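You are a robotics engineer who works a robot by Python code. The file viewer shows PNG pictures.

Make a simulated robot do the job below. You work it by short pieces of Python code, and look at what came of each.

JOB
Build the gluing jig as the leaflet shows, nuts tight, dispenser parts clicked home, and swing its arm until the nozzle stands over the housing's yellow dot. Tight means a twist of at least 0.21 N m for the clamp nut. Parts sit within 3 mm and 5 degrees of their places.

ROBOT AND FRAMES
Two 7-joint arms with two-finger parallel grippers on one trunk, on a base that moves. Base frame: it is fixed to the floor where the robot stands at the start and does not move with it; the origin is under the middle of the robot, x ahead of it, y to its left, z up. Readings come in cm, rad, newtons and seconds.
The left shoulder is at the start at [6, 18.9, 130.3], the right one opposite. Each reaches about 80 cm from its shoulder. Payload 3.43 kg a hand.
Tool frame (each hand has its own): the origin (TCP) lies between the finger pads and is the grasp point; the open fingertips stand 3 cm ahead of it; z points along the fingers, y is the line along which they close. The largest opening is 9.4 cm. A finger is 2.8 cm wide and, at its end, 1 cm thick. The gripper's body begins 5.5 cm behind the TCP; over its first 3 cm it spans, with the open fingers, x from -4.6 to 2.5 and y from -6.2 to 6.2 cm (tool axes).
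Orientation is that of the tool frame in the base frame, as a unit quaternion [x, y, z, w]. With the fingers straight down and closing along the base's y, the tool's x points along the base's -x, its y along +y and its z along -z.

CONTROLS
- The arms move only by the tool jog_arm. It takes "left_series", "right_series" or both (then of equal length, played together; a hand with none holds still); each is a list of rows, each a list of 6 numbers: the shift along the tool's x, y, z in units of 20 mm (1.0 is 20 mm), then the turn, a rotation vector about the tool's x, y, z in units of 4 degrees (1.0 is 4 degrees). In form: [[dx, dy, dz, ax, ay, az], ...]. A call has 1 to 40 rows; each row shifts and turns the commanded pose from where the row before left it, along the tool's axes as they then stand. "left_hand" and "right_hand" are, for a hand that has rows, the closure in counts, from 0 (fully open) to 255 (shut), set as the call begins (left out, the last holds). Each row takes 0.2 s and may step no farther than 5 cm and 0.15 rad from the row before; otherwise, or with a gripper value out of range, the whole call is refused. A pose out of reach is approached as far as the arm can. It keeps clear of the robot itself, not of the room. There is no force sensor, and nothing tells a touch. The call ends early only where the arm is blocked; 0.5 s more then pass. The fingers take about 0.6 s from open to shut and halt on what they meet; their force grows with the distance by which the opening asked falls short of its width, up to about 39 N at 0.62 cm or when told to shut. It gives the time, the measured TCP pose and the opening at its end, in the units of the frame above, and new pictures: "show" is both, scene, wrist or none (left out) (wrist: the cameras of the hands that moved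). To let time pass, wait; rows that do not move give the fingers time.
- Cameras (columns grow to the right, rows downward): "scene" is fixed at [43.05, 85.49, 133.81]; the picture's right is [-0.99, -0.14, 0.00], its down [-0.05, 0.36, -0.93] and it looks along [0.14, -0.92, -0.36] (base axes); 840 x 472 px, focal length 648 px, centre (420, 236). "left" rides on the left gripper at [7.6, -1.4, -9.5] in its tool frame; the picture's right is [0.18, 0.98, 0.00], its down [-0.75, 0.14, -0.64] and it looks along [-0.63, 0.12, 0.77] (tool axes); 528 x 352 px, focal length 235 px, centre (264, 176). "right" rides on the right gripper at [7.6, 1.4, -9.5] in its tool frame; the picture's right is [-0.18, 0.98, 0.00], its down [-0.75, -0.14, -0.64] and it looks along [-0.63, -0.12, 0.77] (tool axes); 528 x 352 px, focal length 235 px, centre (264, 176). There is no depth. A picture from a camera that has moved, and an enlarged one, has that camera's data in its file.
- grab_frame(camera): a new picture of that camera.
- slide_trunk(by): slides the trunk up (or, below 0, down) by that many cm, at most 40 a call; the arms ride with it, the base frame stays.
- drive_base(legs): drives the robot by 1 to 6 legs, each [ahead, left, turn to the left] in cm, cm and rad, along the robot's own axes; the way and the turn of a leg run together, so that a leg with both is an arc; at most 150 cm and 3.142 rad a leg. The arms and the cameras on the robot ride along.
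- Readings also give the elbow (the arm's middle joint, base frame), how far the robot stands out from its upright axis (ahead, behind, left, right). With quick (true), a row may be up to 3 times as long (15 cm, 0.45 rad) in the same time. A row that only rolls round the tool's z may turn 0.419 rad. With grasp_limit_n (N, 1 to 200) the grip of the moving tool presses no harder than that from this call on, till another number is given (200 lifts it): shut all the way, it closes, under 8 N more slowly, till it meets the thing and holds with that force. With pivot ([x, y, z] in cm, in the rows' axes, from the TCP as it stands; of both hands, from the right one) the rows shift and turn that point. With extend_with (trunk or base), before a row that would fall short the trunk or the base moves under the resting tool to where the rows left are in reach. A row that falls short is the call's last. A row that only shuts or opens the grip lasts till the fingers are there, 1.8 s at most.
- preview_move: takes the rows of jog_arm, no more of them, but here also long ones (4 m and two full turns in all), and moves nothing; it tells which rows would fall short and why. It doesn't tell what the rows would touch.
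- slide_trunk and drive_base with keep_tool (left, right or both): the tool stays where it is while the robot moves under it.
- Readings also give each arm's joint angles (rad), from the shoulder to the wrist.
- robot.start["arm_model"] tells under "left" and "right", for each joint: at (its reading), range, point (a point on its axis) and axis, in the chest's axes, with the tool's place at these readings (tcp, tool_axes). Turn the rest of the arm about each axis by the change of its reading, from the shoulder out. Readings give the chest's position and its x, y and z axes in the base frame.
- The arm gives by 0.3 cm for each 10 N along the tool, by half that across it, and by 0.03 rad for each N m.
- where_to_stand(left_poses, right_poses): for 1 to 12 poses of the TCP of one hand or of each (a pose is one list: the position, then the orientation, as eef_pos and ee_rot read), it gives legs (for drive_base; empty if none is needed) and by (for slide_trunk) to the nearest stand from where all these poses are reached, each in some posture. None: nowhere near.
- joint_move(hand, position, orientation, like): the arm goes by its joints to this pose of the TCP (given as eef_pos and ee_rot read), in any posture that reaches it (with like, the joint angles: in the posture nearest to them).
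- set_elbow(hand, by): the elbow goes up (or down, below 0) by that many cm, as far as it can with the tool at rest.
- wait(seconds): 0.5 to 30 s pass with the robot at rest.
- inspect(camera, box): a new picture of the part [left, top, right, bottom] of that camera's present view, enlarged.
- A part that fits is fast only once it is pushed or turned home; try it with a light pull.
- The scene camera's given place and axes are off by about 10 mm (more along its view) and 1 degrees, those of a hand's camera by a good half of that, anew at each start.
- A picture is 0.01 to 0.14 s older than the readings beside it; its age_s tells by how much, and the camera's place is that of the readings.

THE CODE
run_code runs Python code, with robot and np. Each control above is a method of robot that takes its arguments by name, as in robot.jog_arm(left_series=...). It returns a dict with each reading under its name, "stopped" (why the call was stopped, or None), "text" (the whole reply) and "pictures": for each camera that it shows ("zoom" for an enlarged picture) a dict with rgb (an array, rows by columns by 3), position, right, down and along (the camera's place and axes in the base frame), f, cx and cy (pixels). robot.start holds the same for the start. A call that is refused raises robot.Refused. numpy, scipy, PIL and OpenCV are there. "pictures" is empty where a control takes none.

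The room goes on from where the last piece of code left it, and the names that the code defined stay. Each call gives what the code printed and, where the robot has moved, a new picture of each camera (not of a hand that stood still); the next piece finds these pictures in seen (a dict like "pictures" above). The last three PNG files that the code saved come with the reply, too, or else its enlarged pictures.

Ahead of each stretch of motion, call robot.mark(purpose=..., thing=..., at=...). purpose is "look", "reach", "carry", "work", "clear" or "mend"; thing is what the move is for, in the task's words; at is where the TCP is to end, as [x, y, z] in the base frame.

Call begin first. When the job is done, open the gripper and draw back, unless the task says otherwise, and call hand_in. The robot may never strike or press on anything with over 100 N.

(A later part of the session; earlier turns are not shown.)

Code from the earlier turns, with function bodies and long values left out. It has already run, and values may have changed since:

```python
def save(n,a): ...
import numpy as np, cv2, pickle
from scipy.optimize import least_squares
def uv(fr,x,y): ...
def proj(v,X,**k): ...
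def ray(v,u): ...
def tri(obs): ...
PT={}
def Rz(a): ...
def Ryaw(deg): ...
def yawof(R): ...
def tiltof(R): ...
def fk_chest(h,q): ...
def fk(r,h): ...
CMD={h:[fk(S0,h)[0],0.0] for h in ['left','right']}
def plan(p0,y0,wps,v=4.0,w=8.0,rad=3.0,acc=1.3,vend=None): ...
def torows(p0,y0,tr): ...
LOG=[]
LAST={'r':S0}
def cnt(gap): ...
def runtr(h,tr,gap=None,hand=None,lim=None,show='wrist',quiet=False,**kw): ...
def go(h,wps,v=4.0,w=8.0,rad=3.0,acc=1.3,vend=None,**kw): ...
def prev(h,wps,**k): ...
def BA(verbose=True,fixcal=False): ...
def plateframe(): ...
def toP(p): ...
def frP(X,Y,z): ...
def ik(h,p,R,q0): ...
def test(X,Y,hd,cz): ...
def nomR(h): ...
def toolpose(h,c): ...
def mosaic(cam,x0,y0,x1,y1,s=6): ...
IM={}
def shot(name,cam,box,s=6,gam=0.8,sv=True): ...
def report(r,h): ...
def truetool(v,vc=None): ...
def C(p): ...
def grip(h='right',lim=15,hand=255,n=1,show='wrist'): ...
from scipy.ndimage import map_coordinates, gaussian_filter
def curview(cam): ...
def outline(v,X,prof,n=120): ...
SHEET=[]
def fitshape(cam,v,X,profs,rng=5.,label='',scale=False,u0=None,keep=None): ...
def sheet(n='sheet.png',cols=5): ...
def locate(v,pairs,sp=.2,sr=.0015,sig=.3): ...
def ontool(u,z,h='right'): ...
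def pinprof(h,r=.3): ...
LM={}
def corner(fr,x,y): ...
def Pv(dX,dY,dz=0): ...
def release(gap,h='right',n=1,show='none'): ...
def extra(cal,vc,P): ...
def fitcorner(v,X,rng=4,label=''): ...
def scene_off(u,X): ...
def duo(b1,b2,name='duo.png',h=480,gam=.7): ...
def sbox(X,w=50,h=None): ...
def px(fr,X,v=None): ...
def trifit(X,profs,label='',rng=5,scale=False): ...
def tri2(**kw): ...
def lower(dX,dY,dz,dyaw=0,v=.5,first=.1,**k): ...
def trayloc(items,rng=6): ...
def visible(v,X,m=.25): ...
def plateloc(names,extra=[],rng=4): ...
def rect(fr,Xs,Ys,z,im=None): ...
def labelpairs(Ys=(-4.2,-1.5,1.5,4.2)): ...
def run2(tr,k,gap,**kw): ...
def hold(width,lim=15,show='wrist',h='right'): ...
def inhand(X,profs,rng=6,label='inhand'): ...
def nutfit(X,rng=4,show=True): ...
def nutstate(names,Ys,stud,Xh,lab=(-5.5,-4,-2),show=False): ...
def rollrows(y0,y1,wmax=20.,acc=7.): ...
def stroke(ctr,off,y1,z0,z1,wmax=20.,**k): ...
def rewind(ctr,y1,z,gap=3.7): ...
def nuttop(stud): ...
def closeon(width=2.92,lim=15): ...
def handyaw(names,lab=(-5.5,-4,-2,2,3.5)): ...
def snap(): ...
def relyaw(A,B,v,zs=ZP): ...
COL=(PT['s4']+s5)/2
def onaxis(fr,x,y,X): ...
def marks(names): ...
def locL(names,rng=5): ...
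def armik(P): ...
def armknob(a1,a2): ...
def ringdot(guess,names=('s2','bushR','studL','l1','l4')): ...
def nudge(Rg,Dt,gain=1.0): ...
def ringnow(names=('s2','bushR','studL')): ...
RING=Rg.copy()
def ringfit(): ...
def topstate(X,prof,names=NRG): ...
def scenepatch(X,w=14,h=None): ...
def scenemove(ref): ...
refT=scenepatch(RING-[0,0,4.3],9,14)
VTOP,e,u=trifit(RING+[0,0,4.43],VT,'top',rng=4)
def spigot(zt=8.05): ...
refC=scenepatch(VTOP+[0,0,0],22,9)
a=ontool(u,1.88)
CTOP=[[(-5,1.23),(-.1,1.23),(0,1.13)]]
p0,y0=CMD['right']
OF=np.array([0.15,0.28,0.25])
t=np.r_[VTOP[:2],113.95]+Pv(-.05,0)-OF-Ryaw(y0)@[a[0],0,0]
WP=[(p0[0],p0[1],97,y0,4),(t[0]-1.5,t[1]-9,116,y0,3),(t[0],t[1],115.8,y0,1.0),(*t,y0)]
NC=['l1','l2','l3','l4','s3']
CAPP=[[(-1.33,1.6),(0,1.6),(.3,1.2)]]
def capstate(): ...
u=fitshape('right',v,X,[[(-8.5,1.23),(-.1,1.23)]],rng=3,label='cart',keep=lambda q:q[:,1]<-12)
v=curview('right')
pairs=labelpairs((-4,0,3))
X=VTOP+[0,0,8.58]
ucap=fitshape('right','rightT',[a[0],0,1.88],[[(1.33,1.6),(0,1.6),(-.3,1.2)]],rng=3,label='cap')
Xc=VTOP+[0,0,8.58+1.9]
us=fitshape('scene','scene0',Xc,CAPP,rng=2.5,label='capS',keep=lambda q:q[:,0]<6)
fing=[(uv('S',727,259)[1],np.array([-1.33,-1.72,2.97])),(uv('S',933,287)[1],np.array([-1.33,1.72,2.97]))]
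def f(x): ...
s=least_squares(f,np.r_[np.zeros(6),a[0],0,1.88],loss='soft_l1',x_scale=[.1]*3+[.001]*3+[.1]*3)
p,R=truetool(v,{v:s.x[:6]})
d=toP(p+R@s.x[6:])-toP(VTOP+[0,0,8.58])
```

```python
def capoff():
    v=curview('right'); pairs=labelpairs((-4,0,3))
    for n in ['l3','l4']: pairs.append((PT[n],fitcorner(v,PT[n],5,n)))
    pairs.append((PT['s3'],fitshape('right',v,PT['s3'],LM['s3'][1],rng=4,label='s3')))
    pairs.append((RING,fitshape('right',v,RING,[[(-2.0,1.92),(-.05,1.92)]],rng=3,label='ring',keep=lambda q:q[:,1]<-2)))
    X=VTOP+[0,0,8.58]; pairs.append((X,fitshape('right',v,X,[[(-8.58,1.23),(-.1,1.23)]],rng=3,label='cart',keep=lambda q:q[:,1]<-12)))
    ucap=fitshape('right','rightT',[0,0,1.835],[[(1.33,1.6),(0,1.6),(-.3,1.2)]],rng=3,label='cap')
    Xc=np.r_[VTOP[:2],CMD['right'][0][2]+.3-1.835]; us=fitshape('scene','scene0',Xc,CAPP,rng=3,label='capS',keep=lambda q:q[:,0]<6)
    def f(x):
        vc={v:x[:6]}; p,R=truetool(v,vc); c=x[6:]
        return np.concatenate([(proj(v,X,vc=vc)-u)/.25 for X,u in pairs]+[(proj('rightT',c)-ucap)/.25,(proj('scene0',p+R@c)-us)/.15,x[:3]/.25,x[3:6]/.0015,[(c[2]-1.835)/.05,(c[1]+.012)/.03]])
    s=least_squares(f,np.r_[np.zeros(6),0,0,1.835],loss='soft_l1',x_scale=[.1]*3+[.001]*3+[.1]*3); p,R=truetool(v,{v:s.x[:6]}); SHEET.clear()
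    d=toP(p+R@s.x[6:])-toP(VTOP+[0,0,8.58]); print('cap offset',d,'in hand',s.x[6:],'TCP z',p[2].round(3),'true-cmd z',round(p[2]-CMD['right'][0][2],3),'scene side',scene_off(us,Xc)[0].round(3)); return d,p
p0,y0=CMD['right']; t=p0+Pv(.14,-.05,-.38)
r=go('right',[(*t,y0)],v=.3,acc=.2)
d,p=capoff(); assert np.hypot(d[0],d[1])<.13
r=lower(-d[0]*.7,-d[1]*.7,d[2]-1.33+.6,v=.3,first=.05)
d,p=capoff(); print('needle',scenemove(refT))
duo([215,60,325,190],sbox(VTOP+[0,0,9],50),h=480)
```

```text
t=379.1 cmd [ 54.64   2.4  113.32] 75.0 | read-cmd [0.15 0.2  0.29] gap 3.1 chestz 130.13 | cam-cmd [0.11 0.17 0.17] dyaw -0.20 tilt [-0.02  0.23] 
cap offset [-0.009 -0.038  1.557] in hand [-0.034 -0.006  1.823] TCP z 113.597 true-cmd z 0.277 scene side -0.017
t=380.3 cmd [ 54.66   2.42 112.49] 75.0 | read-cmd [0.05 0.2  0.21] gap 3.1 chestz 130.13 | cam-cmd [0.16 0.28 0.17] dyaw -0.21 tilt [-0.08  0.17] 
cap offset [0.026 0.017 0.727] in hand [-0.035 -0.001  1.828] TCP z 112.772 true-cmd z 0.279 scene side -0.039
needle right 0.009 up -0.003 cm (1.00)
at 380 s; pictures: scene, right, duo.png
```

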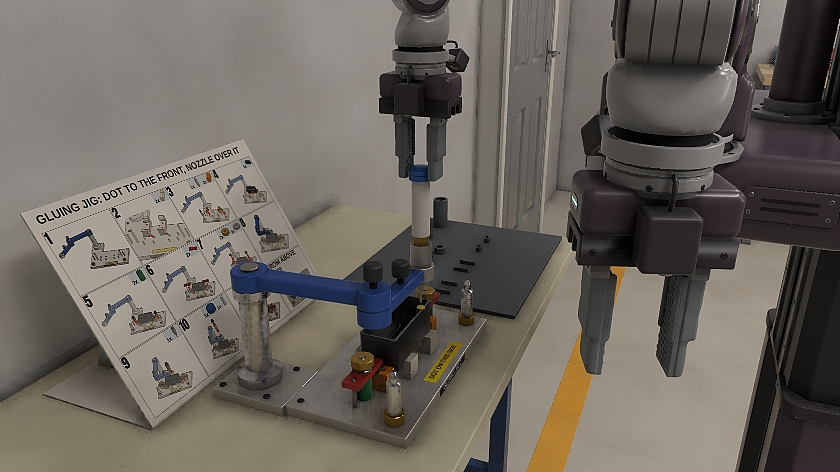

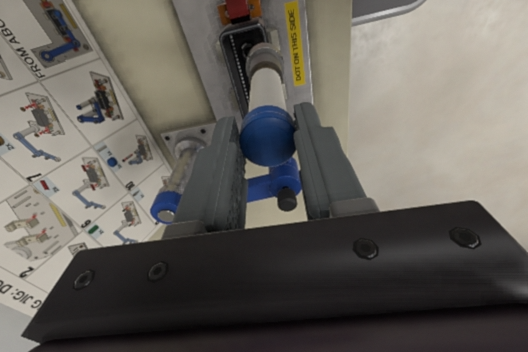

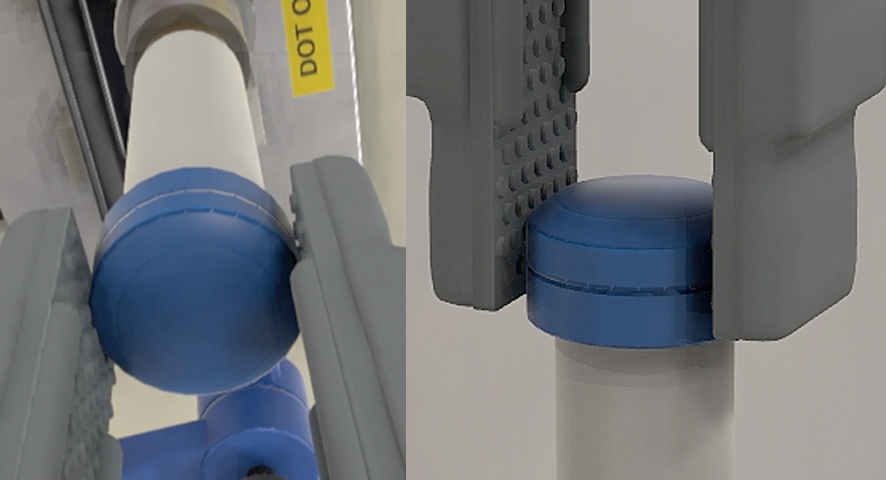

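```python
p0,y0=CMD['right']
robot.mark(purpose='work',thing='cap',at=[VTOP[0],VTOP[1],112.55])
r=go('right',[(p0[0]-.015,p0[1]-.005,p0[2]-1.0,y0)],v=.25,acc=.2)
_c=CMD['right'][0].copy(); CMD['right'][0]=_c+[0,0,.75]; d,p=capoff(); CMD['right'][0]=_c; print('load N',(p[2]-_c[2]-.28)/.03,'needle',scenemove(refT),'cart',scenemove(refC))
duo([215,60,325,190],sbox(VTOP+[0,0,9],50),h=480)
```

```text
t=381.5 cmd [ 54.64   2.42 111.49] 75.0 | read-cmd [0.19 0.39 0.98] gap 3.11 chestz 130.35 | cam-cmd [0.08 0.37 0.96] dyaw -0.29 tilt [0.07 0.27] 
cap offset [-0.001  0.057  0.523] in hand [-0.028 -0.011  1.82 ] TCP z 112.56 true-cmd z 0.317 scene side -0.033
load N 26.235983935209163 needle right 0.009 up -0.003 cm (1.00) cart right -0.009 up -0.003 cm (1.00)
at 382 s; pictures: scene, duo.png
```

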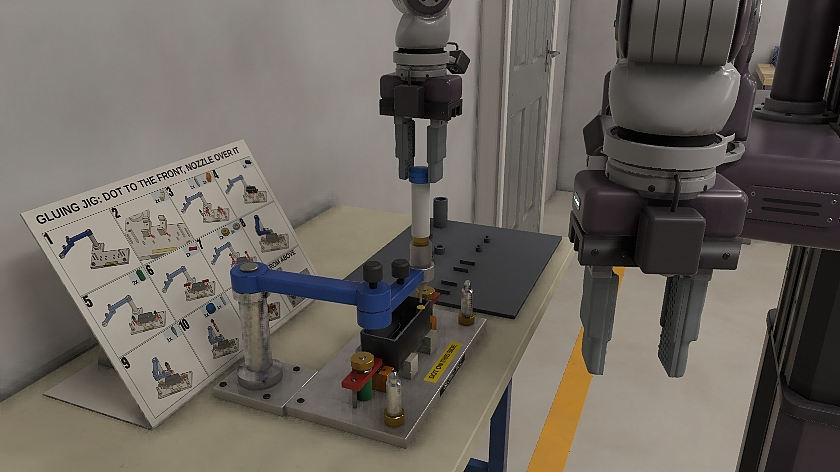

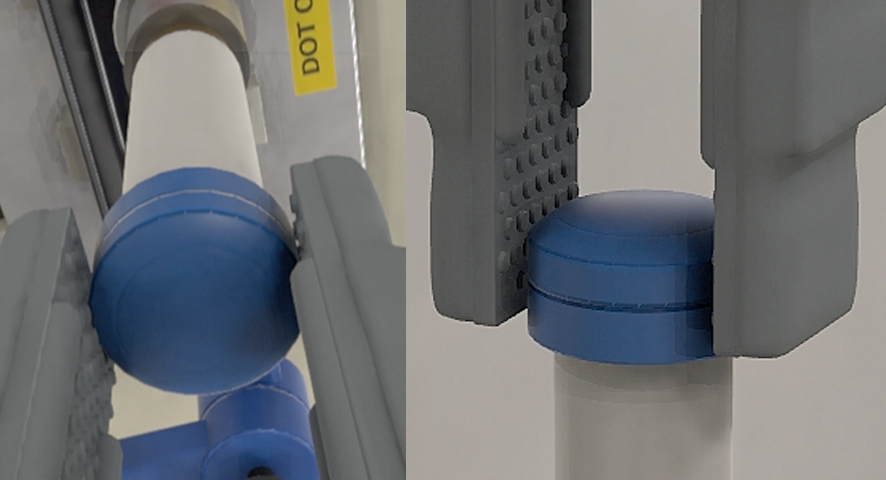

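```python
refK=scenepatch(VTOP+[0,0,8.6],10,16); pz=p[2]
p0,y0=CMD['right']
r=go('right',[(p0[0],p0[1],pz-.28+.19,y0)],v=.4,acc=.25)
d,p=capoff(); print('TCP rise',p[2]-pz,'cap',scenemove(refK),'cart',scenemove(refC),'needle',scenemove(refT))
assert p[2]-pz<.07
robot.mark(purpose='clear',thing='cap',at=[p0[0],p0[1],117])
r=release(5.2,show='wrist')
p2,R2=plateloc(NC,extra=labelpairs((-4,0,3)),rng=4); SHEET.clear()
print('cap',scenemove(refK),'cart',scenemove(refC),'needle',scenemove(refT))
duo([215,60,325,190],sbox(VTOP+[0,0,9],50),h=480)
```

```text
t=382.6 cmd [ 54.64   2.42 112.47] 75.0 | read-cmd [0.21 0.37 0.01] gap 3.1 chestz 130.21 | cam-cmd [ 0.02  0.21 -0.14] dyaw -0.28 tilt [0.04 0.29] 
cap offset [-0.031 -0.068  0.482] in hand [ 0.016 -0.012  1.742] TCP z 112.442 true-cmd z -0.028 scene side -0.05
TCP rise -0.11783993761136458 cap right -0.026 up 0.009 cm (0.99) cart right -0.009 up 0.003 cm (1.00) needle right 0.009 up -0.003 cm (1.00)
['l3', 'l4'] vc [-0.07  0.11  0.04  0.25  0.12  0.07] res [0.1, 0.2, 0.1, 0.4, 0.8] true-cmd [0.039 0.49  0.231] dyaw -0.25 tilt [-0.01  0.22]
cap right 0.142 up 0.141 cm (0.91) cart right -0.009 up 0.003 cm (1.00) needle right 0.009 up -0.003 cm (1.00)
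at 383 s; pictures: scene, right, duo.png
```

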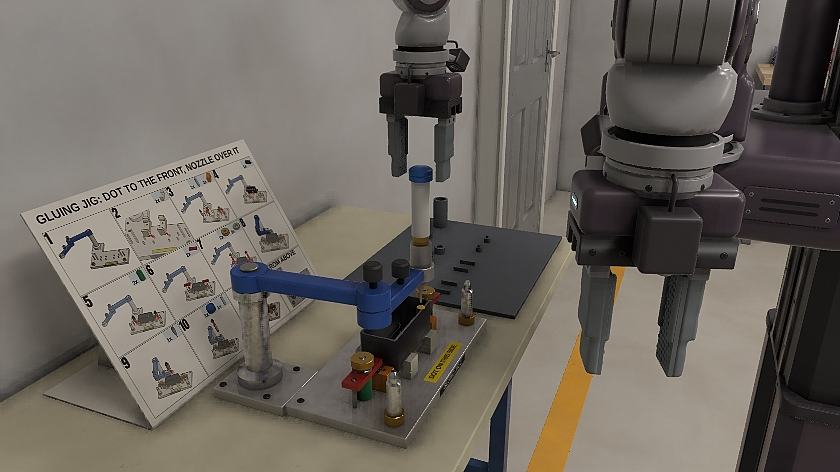

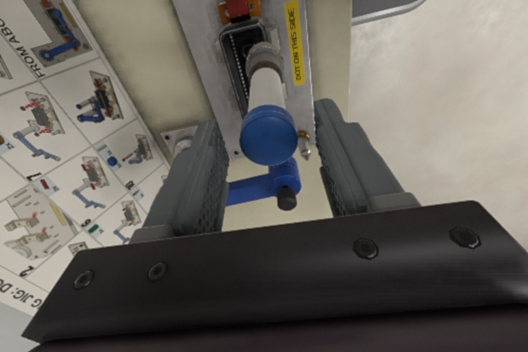

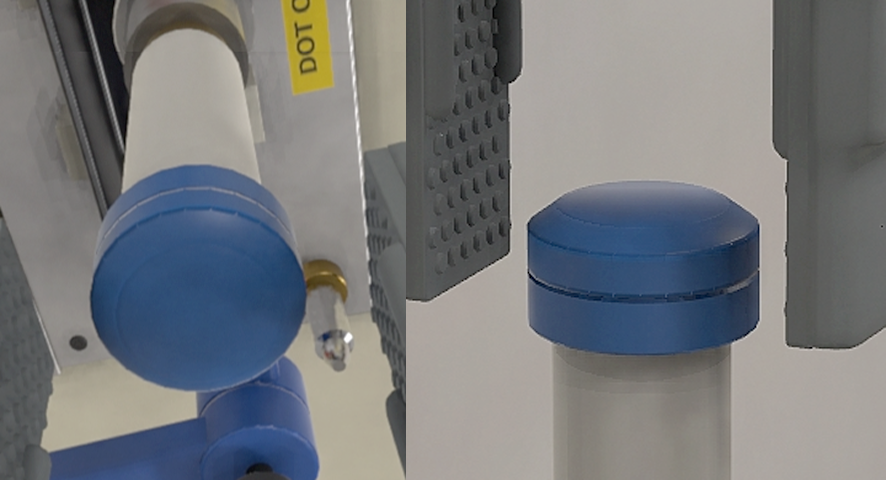

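```python
print(CMD, VTOP, CAPP)
print(scenemove(refK), scenemove(refC), scenemove(refT))
```

```text
{'left': [array([ 34.,  44., 112.]), 95.0], 'right': [array([ 54.641,   2.419, 112.47 ]), 75.0]} [ 54.744   2.842 101.637] [[(-1.33, 1.6), (0, 1.6), (0.3, 1.2)]]
right 0.148 up 0.141 cm (0.91) right -0.009 up 0.003 cm (1.00) right 0.009 up -0.003 cm (1.00)
at 383 s; pictures: 1766_zoom.png, 1768_zoom.png, 1770_zoom.png
```

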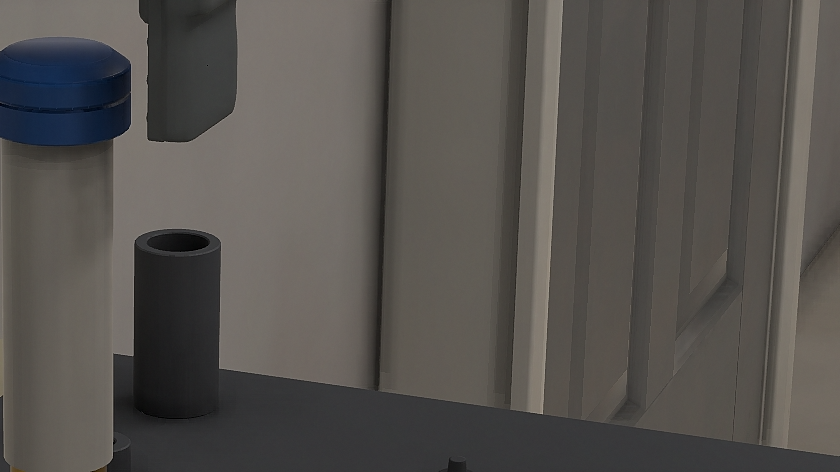

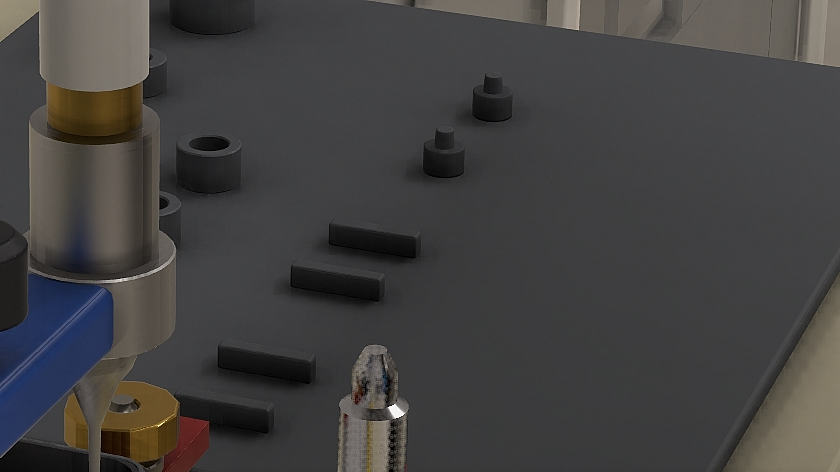

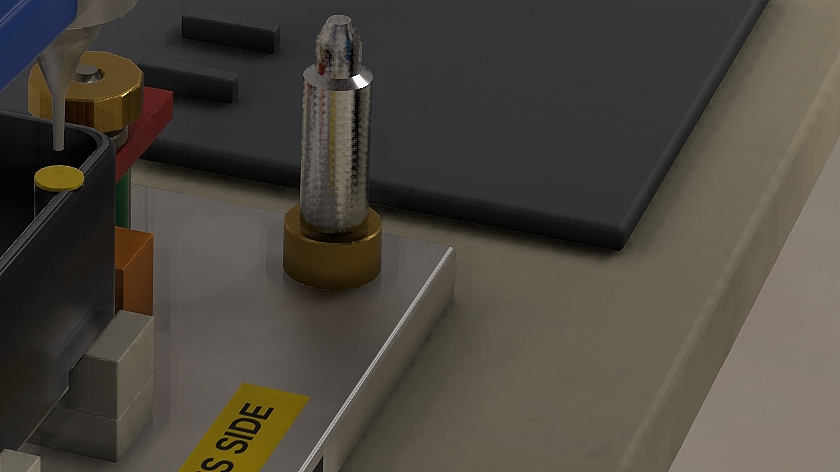

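```python
b,A=refK; print(b,A.shape)
shot('K1','scene',b,6,sv=False); B=IM['K1']
g=lambda a:(255*(a/255.)**.55).astype(np.uint8)
im=np.hstack([cv2.resize(g(A),None,fx=4,fy=4,interpolation=cv2.INTER_CUBIC),cv2.resize(g(B),None,fx=4,fy=4,interpolation=cv2.INTER_CUBIC)])
save('cmp.png',im)
Xc=VTOP+[0,0,9.0]
duo([130,60,400,260],sbox(Xc,60))
```

```text
[416, 166, 426, 182] (96, 60, 3)
at 383 s; pictures: cmp.png, duo.png
```

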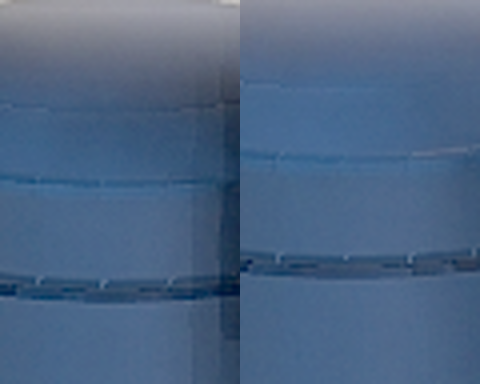

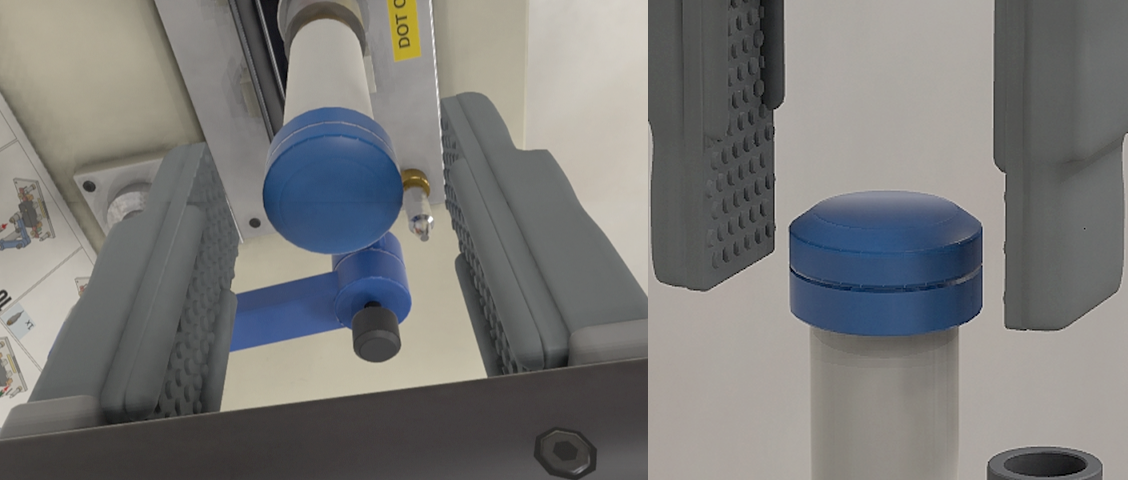

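```python
for h,p,y,r,_ in LOG[-34:]:
    print(h,r['clock'],p.round(3),round(y,1),'meas',np.round(r[h+'_eef_pos'],2),'d',np.round(np.array(r[h+'_eef_pos'])-p,2),'gap',r[h+'_finger_gap'])
print(LOG[-1][3]['text'])
```

```text
left 324.8 [ 56.551   8.869 101.1  ] 129.2 meas [ 56.13   8.79 101.02] d [-0.42 -0.08 -0.08] gap 2.36
left 325.8 [ 57.113   8.672 101.1  ] 133.7 meas [ 57.04   8.51 100.91] d [-0.07 -0.16 -0.19] gap 2.35
left 326.7 [ 57.016   8.784 101.1  ] 132.8 meas [ 56.93   8.59 101.07] d [-0.09 -0.19 -0.03] gap 2.35
left 327.5 [ 56.904   8.848 101.1  ] 131.9 meas [ 56.81   8.65 100.9 ] d [-0.09 -0.2  -0.2 ] gap 2.34
left 328.4 [ 56.789   8.825 101.1  ] 131.0 meas [ 56.79   8.66 100.9 ] d [ 0.   -0.16 -0.2 ] gap 2.34
left 329.3 [ 56.683   8.804 101.1  ] 130.3 meas [ 56.71   8.75 100.93] d [ 0.03 -0.05 -0.17] gap 2.34
left 330.7 [ 56.683   8.804 101.1  ] 130.3 meas [ 56.78   8.79 101.33] d [ 0.1  -0.01  0.23] gap 4.26
left 335.0 [ 34.  44. 112.] 95.0 meas [ 33.92  44.02 112.01] d [-0.08  0.02  0.01] gap 4.26
right 336.7 [ 58.209 -51.188  92.727] -15.0 meas [ 58.25 -50.85  93.  ] d [0.04 0.34 0.27] gap 4.1
right 337.2 [ 58.209 -51.188  92.727] -15.0 meas [ 58.24 -50.89  93.  ] d [0.03 0.3  0.27] gap 2.89
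right 342.7 [ 54.673   2.529 108.1  ] -15.0 meas [ 54.84   2.62 108.33] d [0.17 0.09 0.23] gap 2.89
right 344.2 [ 54.695   2.497 103.3  ] -15.0 meas [ 54.73   2.76 103.83] d [0.03 0.26 0.53] gap 2.89
right 346.1 [ 54.708   2.482 100.461] -15.0 meas [ 54.78   2.78 100.96] d [0.07 0.3  0.5 ] gap 2.89
right 347.1 [54.678  2.482 99.711] -15.0 meas [ 54.76   2.78 100.96] d [0.08 0.3  1.25] gap 2.89
right 348.1 [ 54.678   2.482 100.85 ] -15.0 meas [ 54.76   2.8  100.96] d [0.08 0.32 0.11] gap 2.89
right 348.7 [ 54.678   2.482 100.85 ] -15.0 meas [ 54.67   2.72 101.17] d [-0.01  0.24  0.32] gap 4.0
right 353.3 [ 60.082 -43.917  96.6  ] -15.0 meas [ 60.03 -43.56  96.84] d [-0.05  0.36  0.24] gap 4.0
right 355.0 [ 59.955 -43.997  90.85 ] -15.0 meas [ 60.05 -43.61  91.05] d [0.09 0.39 0.2 ] gap 4.0
right 356.1 [ 59.955 -43.997  90.85 ] -15.0 meas [ 60.01 -43.63  91.05] d [0.05 0.37 0.2 ] gap 2.41
right 361.2 [ 54.645   2.557 110.05 ] -15.0 meas [ 54.86   2.82 110.39] d [0.22 0.26 0.34] gap 2.41
right 362.0 [ 54.493   2.499 109.57 ] -15.0 meas [ 54.57   2.68 109.91] d [0.08 0.18 0.34] gap 2.41
right 363.7 [ 54.547   2.51  108.27 ] -15.0 meas [ 54.78   2.99 108.93] d [0.23 0.48 0.66] gap 2.41
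right 364.6 [ 54.577   2.48  107.47 ] -15.0 meas [ 54.55   2.79 108.63] d [-0.03  0.31  1.16] gap 2.41
right 365.7 [ 54.577   2.48  108.518] -15.0 meas [ 54.6    2.84 108.61] d [0.02 0.36 0.09] gap 2.41
right 366.3 [ 54.577   2.48  108.518] -15.0 meas [ 54.58   2.74 108.84] d [0.   0.26 0.32] gap 4.29
right 370.6 [ 49.227 -33.253  88.3  ] 75.0 meas [ 49.15 -32.95  88.6 ] d [-0.08  0.3   0.3 ] gap 4.29
right 372.3 [ 49.34  -33.029  85.8  ] 75.0 meas [ 49.46 -32.7   86.05] d [0.12 0.33 0.25] gap 4.29
right 373.7 [ 49.34  -33.029  85.8  ] 75.0 meas [ 49.36 -32.72  86.04] d [0.02 0.31 0.24] gap 3.11
right 378.2 [ 54.521   2.483 113.7  ] 75.0 meas [ 54.68   2.78 113.88] d [0.16 0.3  0.18] gap 3.1
right 379.1 [ 54.644   2.4   113.32 ] 75.0 meas [ 54.79   2.6  113.61] d [0.15 0.2  0.29] gap 3.1
right 380.3 [ 54.656   2.424 112.493] 75.0 meas [ 54.71   2.62 112.7 ] d [0.05 0.2  0.21] gap 3.1
right 381.5 [ 54.641   2.419 111.493] 75.0 meas [ 54.83   2.81 112.47] d [0.19 0.39 0.98] gap 3.11
right 382.6 [ 54.641   2.419 112.47 ] 75.0 meas [ 54.85   2.79 112.48] d [0.21 0.37 0.01] gap 3.1
right 383.2 [ 54.641   2.419 112.47 ] 75.0 meas [ 54.8    2.84 112.66] d [0.16 0.42 0.19] gap 5.15
clock: 383.2
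left_eef_pos: [33.88, 44.03, 111.93]
left_ee_rot: [0.738, -0.675, 0.003, -0.001]
left_finger_gap: 4.26
left_joint angles: [1.585, 0.054, 0.513, 2.304, 0.024, 0.271, 0.304]
left_elbow: [31.3, 33.58, 157.66]
right_eef_pos: [54.8, 2.84, 112.66]
right_ee_rot: [-0.607, 0.795, 0.001, 0.001]
right_finger_gap: 5.15
right_joint angles: [-0.703, 0.347, 0.555, 1.566, 0.007, 0.672, -0.855]
right_elbow: [37.25, -6.25, 152.3]
right joints allow a turn about the tool's z of: [3.84, -2.094]
trunk travel left (down, up): [-87.7, 11.3]
robot x, y, heading: [18.18, 5.03, -0.246]
stands out: [41.8, 26.2, 46.8, 27.9]
chest position: [18.02, 5.01, 130.23]
chest axes: [[0.9691, -0.2466, -0.0005], [0.2466, 0.9691, -0.0014], [0.0008, 0.0012, 1.0]]
at 383 s; pictures: none, as the robot has not moved
```

```python
def prof(im): return np.log(im[:,:36].astype(np.float32)+10).mean(1)
PK=prof(refK[1])
def capz():
    b=refK[0]; shot('SP','scene',[b[0],b[1]-12,b[2],b[3]+6],6,sv=False); Q=prof(IM['SP'])
    a=gaussian_filter(PK,(1,0))[18:90]; Q=gaussian_filter(Q,(1,0))
    m=cv2.matchTemplate(Q[:,None,:].astype(np.float32),a[:,None,:].astype(np.float32),cv2.TM_CCOEFF_NORMED)[:,0]
    i=int(m.argmax()); d=0 if i in(0,len(m)-1) else .5*(m[i-1]-m[i+1])/(m[i-1]-2*m[i]+m[i+1])
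    return round(-(i+d-18-72)/40,3),round(float(m[i]),2)
def st(t=''): print(t,'cmd z %.3f'%CMD['right'][0][2],'meas',LAST['r']['right_eef_pos'],'cap up',capz(),'| cart',scenemove(refC),'| needle',scenemove(refT))
st('before')
p=CMD['right'][0].copy()
robot.mark(purpose='mend',thing='cap',at=[float(x) for x in p])
hold(3.25,lim=30,show='none'); st('gripped')
robot.mark(purpose='mend',thing='cap',at=[float(p[0]),float(p[1]),float(p[2]+.15)])
runtr('right',np.array([np.r_[p+[0,0,.15],75.]]),show='none'); st('light pull')
duo([130,60,400,260],sbox(VTOP+[0,0,9.0],60))
```

```text
before cmd z 112.470 meas [54.8, 2.84, 112.66] cap up (np.float32(0.15), 0.81) | cart right -0.009 up 0.003 cm (1.00) | needle right 0.009 up -0.003 cm (1.00)
t=384.3 cmd [ 54.64   2.42 112.47] 75.0 | read-cmd [0.19 0.4  0.21] gap 3.09 chestz 130.25 
gripped cmd z 112.470 meas [54.83, 2.82, 112.68] cap up (np.float32(0.15), 0.99) | cart right 0.003 up 0.009 cm (1.00) | needle right 0.009 up -0.003 cm (1.00)
t=384.8 cmd [ 54.64   2.42 112.62] 75.0 | read-cmd [0.08 0.22 0.29] gap 3.09 chestz 130.25 
light pull cmd z 112.620 meas [54.72, 2.64, 112.91] cap up (np.float32(0.306), 0.99) | cart right 0.003 up 0.009 cm (1.00) | needle right 0.009 up -0.003 cm (1.00)
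at 385 s; pictures: scene, right, duo.png
```

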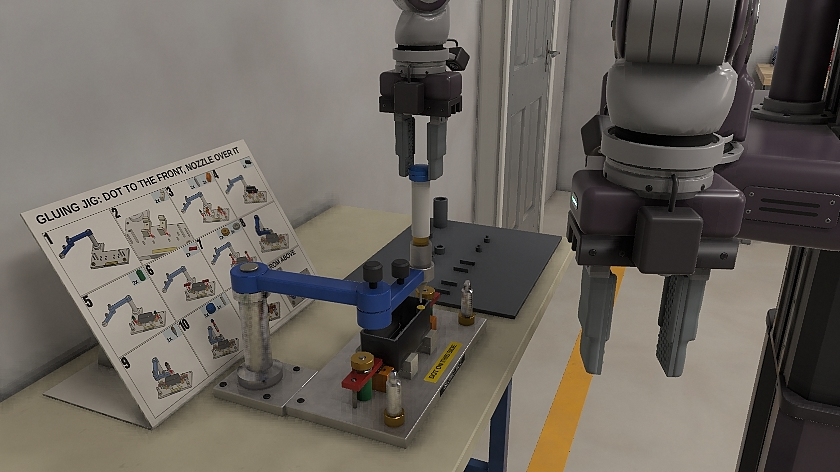

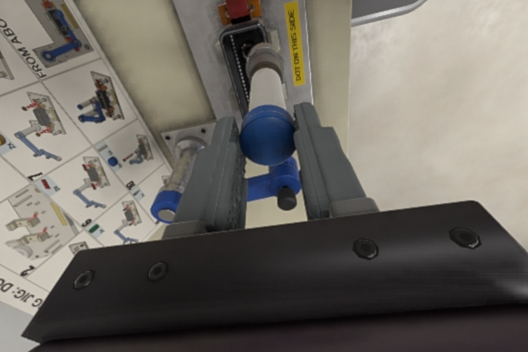

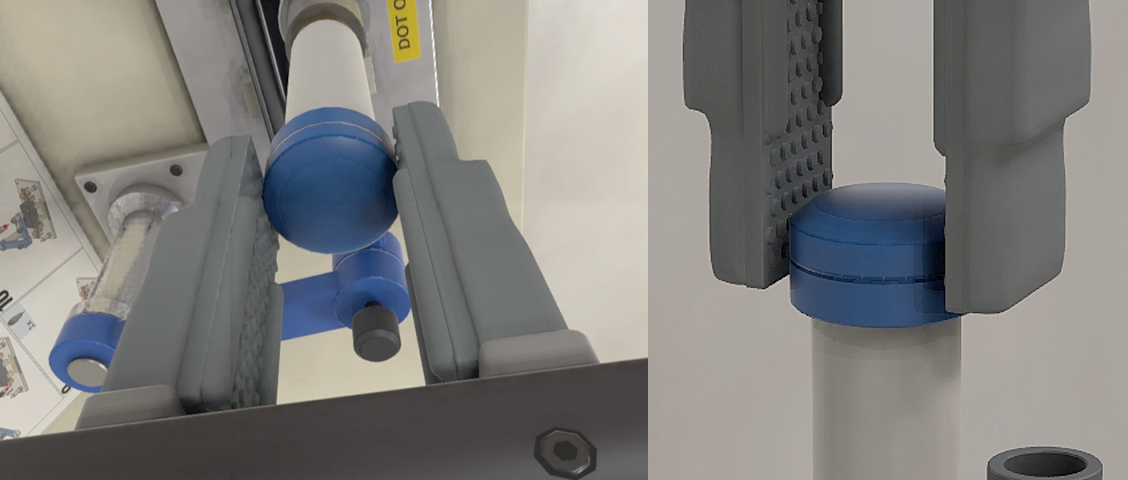

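```python
d,pt=capoff()
p=CMD['right'][0].copy(); t=p+[0,0,1.4]
robot.mark(purpose='mend',thing='cap',at=[float(x) for x in t])
go('right',[(*t,75.)],v=.8,acc=.5,show='wrist')
print(scenemove(refC),scenemove(refT))
d,pt=capoff()
duo([130,60,400,260],sbox(VTOP+[0,0,9.6],60))
```

```text
cap offset [ 0.017 -0.018  0.784] in hand [ 0.011 -0.001  1.841] TCP z 112.841 true-cmd z 0.222 scene side -0.028
t=385.7 cmd [ 54.64   2.42 114.02] 75.0 | read-cmd [0.12 0.27 0.29] gap 3.09 chestz 130.25 | cam-cmd [0.03 0.23 0.11] dyaw -0.27 tilt [-0.2   0.16] 
right 0.003 up 0.009 cm (1.00) right 0.009 up -0.003 cm (1.00)
cap offset [-0.03  -0.023  2.132] in hand [ 0.008 -0.004  1.845] TCP z 114.194 true-cmd z 0.174 scene side 0.0
at 386 s; pictures: scene, right, duo.png
```

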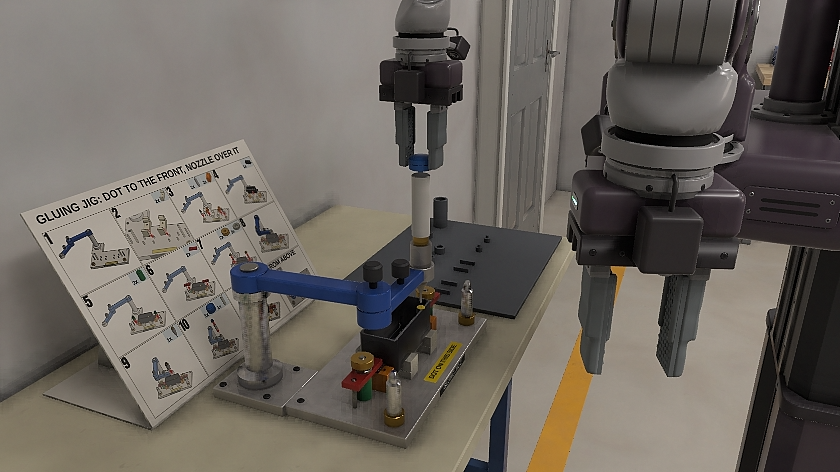

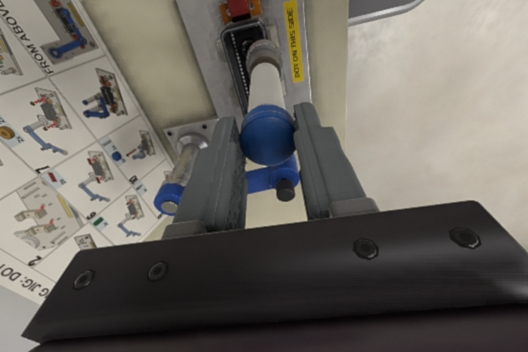

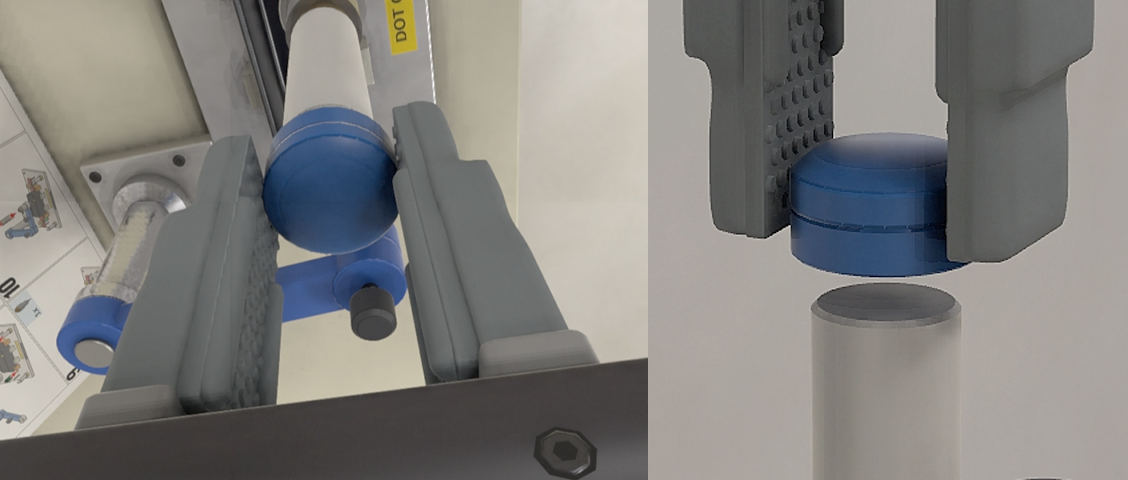

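```python
p=CMD['right'][0].copy()
robot.mark(purpose='mend',thing='cap',at=[float(p[0]+.03),float(p[1]+.01),112.3])
lower(.025,.02,p[2]-112.25,v=.6,first=.25,show='none'); st('seated')
```

```text
t=387.0 cmd [ 54.67   2.43 112.25] 75.0 | read-cmd [0.19 0.28 0.51] gap 3.09 chestz 130.27 
seated cmd z 112.250 meas [54.86, 2.71, 112.76] cap up (np.float32(0.136), 0.98) | cart right -0.009 up 0.009 cm (1.00) | needle right 0.009 up -0.003 cm (1.00)
at 387 s; pictures: scene, right, 1850_zoom.png, 1852_zoom.png, 1854_zoom.png
```

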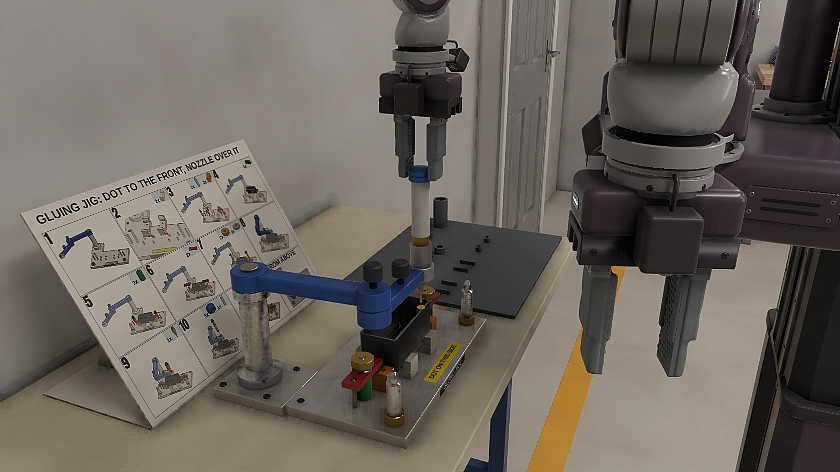

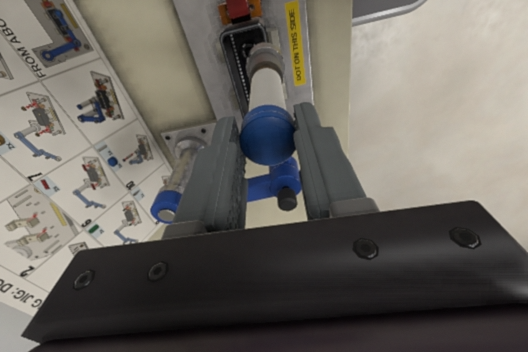

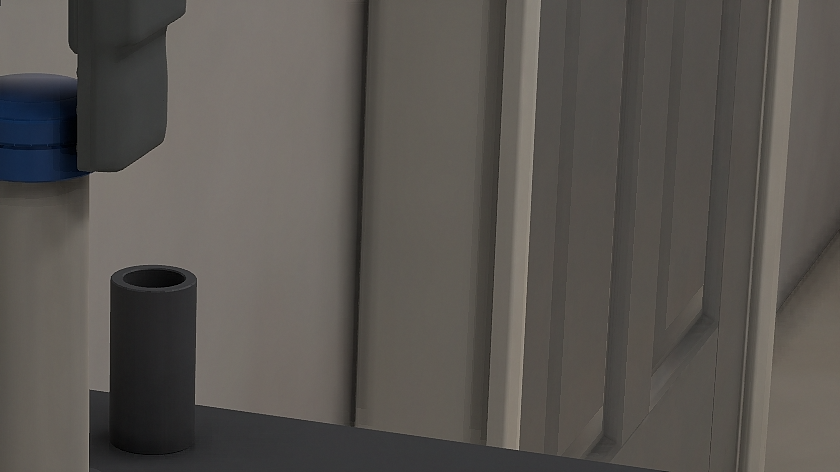

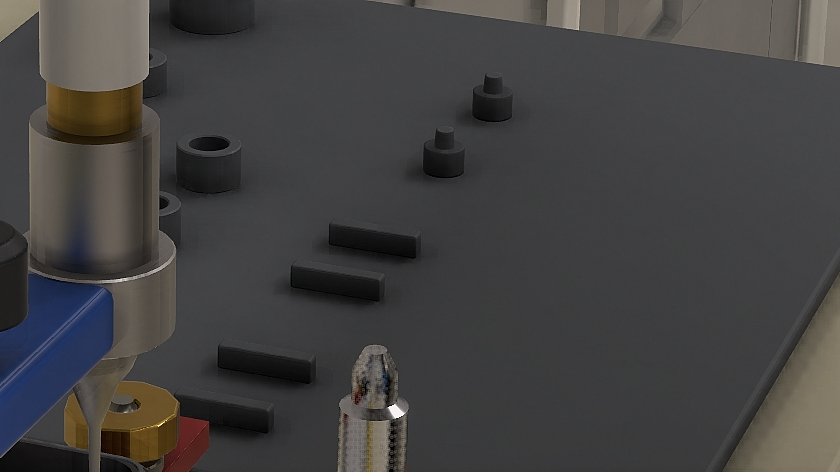

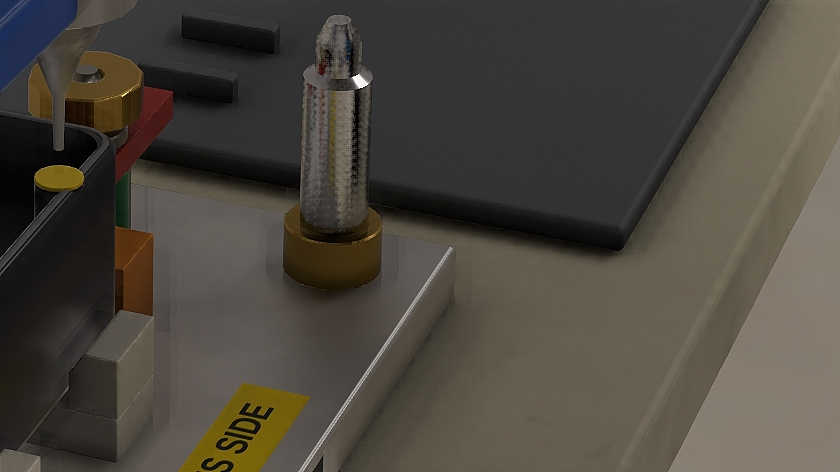

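```python
p=CMD['right'][0].copy()
robot.mark(purpose='work',thing='cap',at=[float(p[0]),float(p[1]),112.3])
go('right',[(p[0],p[1],111.33,75.)],v=.35,acc=.3,show='none'); st('pressed')
duo([130,60,400,260],sbox(VTOP+[0,0,9.0],60))
```

```text
t=388.1 cmd [ 54.67   2.43 111.33] 75.0 | read-cmd [0.13 0.35 1.08] gap 3.12 chestz 130.25 
pressed cmd z 111.330 meas [54.8, 2.78, 112.41] cap up (np.float32(-0.021), 0.98) | cart right -0.009 up -0.009 cm (1.00) | needle right 0.009 up -0.003 cm (1.00)
at 388 s; pictures: scene, duo.png
```

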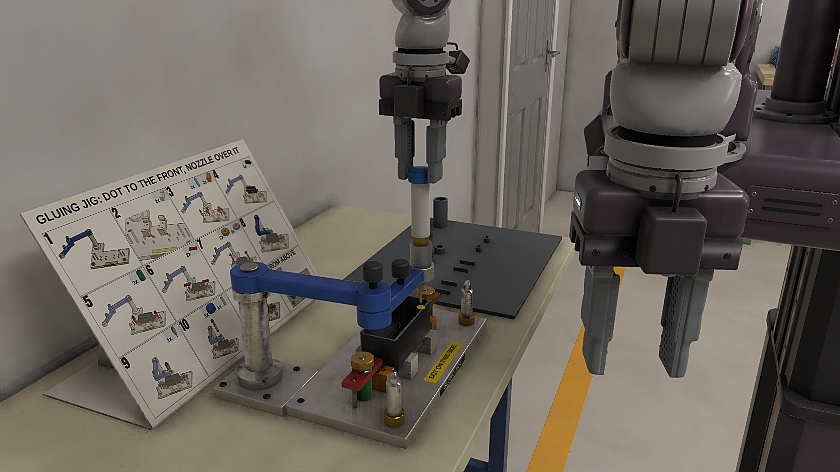

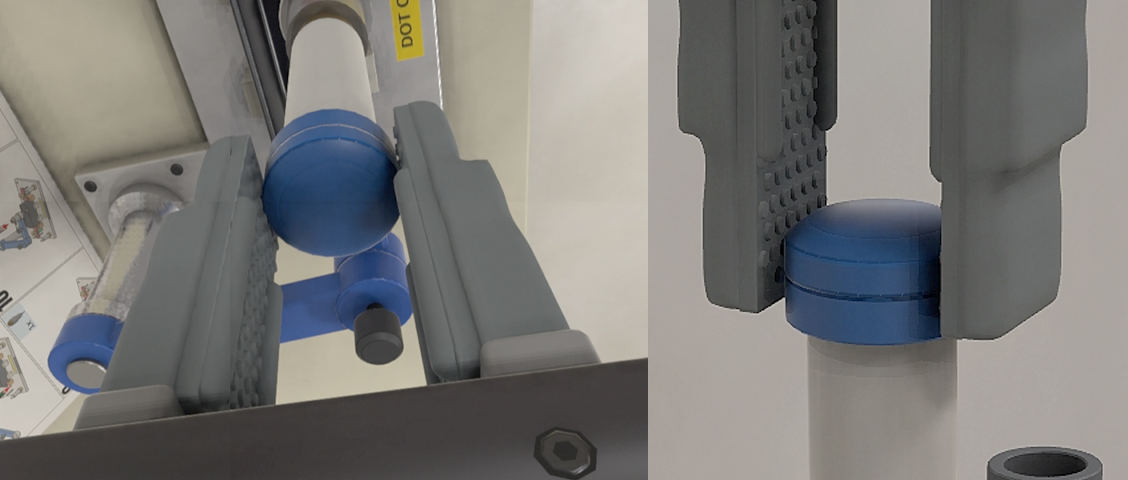

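```python
bb=[int(round(x)) for x in sbox(VTOP+[0,0,9.0],60)]; print(bb)
fb=[bb[0]+5,bb[1]+28,bb[0]+16,bb[1]+42]; shot('SP','scene',fb,6,sv=False); refF=(fb,IM['SP'].copy())
p=CMD['right'][0].copy()
robot.mark(purpose='work',thing='cap',at=[float(p[0]),float(p[1]),112.4])
tr=plan(p,75.,[(p[0],p[1],112.38,75.)],v=.4,acc=.3,vend=.15); tr=np.vstack([tr,tr[-1:],tr[-1:]])
runtr('right',tr,show='none'); st('light pull'); print('finger',scenemove(refF))
duo([130,60,400,260],sbox(VTOP+[0,0,9.0],60))
```

```text
[391, 141, 451, 201]
t=389.6 cmd [ 54.67   2.43 112.38] 75.0 | read-cmd [0.17 0.3  0.03] gap 3.11 chestz 130.34 
light pull cmd z 112.380 meas [54.84, 2.73, 112.41] cap up (np.float32(0.003), 0.99) | cart right -0.015 up 0.009 cm (1.00) | needle right 0.009 up -0.003 cm (1.00)
finger right -0.009 up -0.003 cm (1.00)
at 390 s; pictures: scene, duo.png
```

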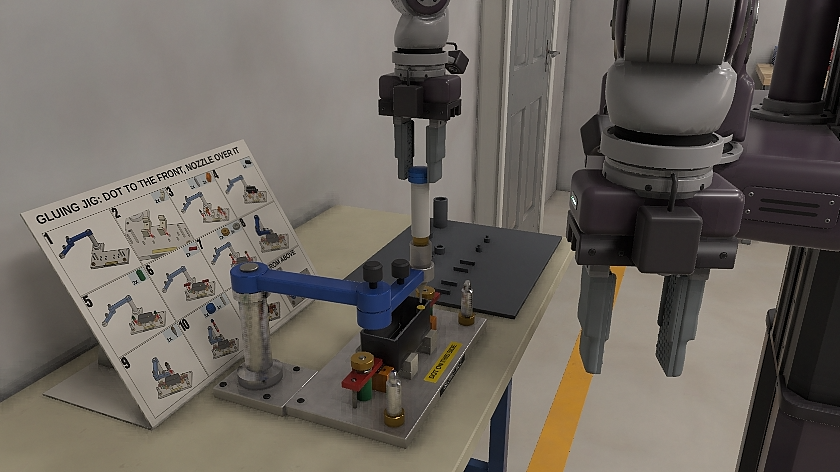

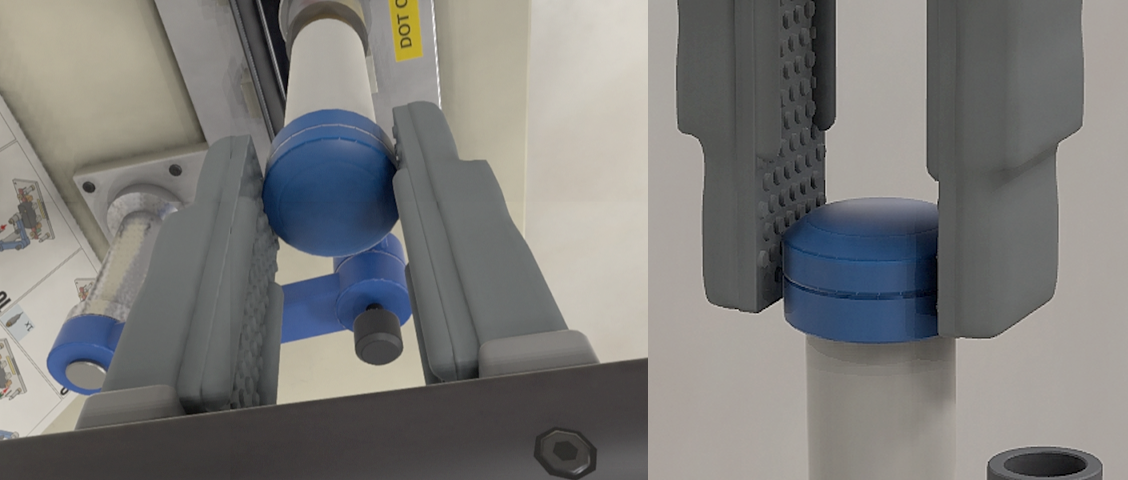

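```python
p=CMD['right'][0].copy()
robot.mark(purpose='work',thing='cap',at=[float(p[0]),float(p[1]),112.55])
tr=np.array([np.r_[p[:2],z,75.] for z in (112.47,112.55,112.55)])
runtr('right',tr,show='none'); st('pull'); print('finger',scenemove(refF))
duo([130,60,400,260],sbox(VTOP+[0,0,9.0],60))
```

```text
t=390.4 cmd [ 54.67   2.43 112.55] 75.0 | read-cmd [0.16 0.27 0.3 ] gap 3.11 chestz 130.21 
pull cmd z 112.550 meas [54.83, 2.7, 112.85] cap up (np.float32(0.403), 1.0) | cart right -0.009 up 0.009 cm (1.00) | needle right 0.009 up -0.003 cm (1.00)
finger right 0.078 up 0.391 cm (1.00)
at 390 s; pictures: scene, right, duo.png
```

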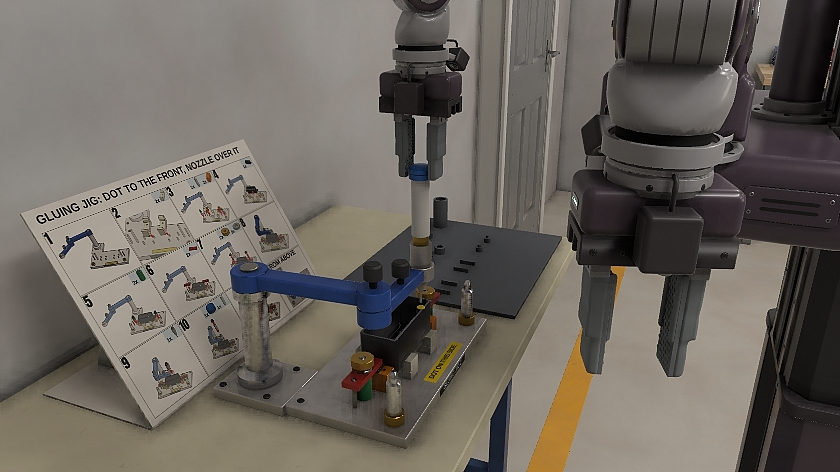

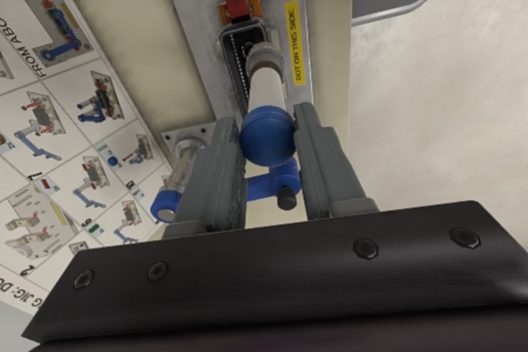

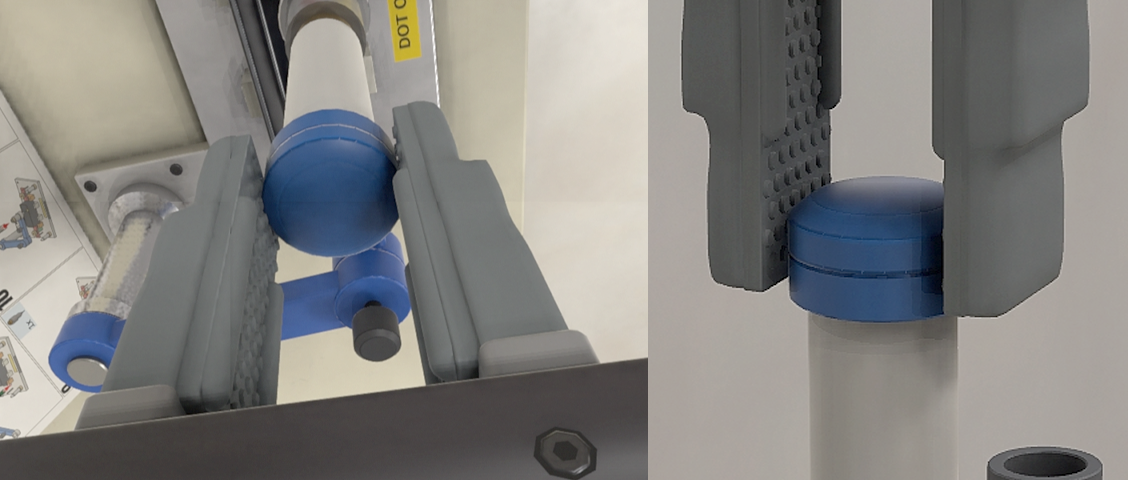

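```python
p=CMD['right'][0].copy(); t=np.r_[p[:2],113.85]
robot.mark(purpose='mend',thing='cap',at=[float(x) for x in t])
go('right',[(*t,75.)],v=.8,acc=.5,show='wrist')
print(scenemove(refC),scenemove(refT))
d,pt=capoff()
duo([130,60,400,260],sbox(VTOP+[0,0,9.6],60))
```

```text
t=391.3 cmd [ 54.67   2.43 113.85] 75.0 | read-cmd [0.09 0.3  0.34] gap 3.11 chestz 130.2 | cam-cmd [0.06 0.22 0.25] dyaw -0.26 tilt [-0.08  0.12] 
right -0.009 up 0.009 cm (1.00) right 0.009 up -0.003 cm (1.00)
cap offset [0.013 0.042 2.119] in hand [-0.043 -0.008  1.827] TCP z 114.163 true-cmd z 0.313 scene side -0.038
at 391 s; pictures: scene, right, duo.png
```

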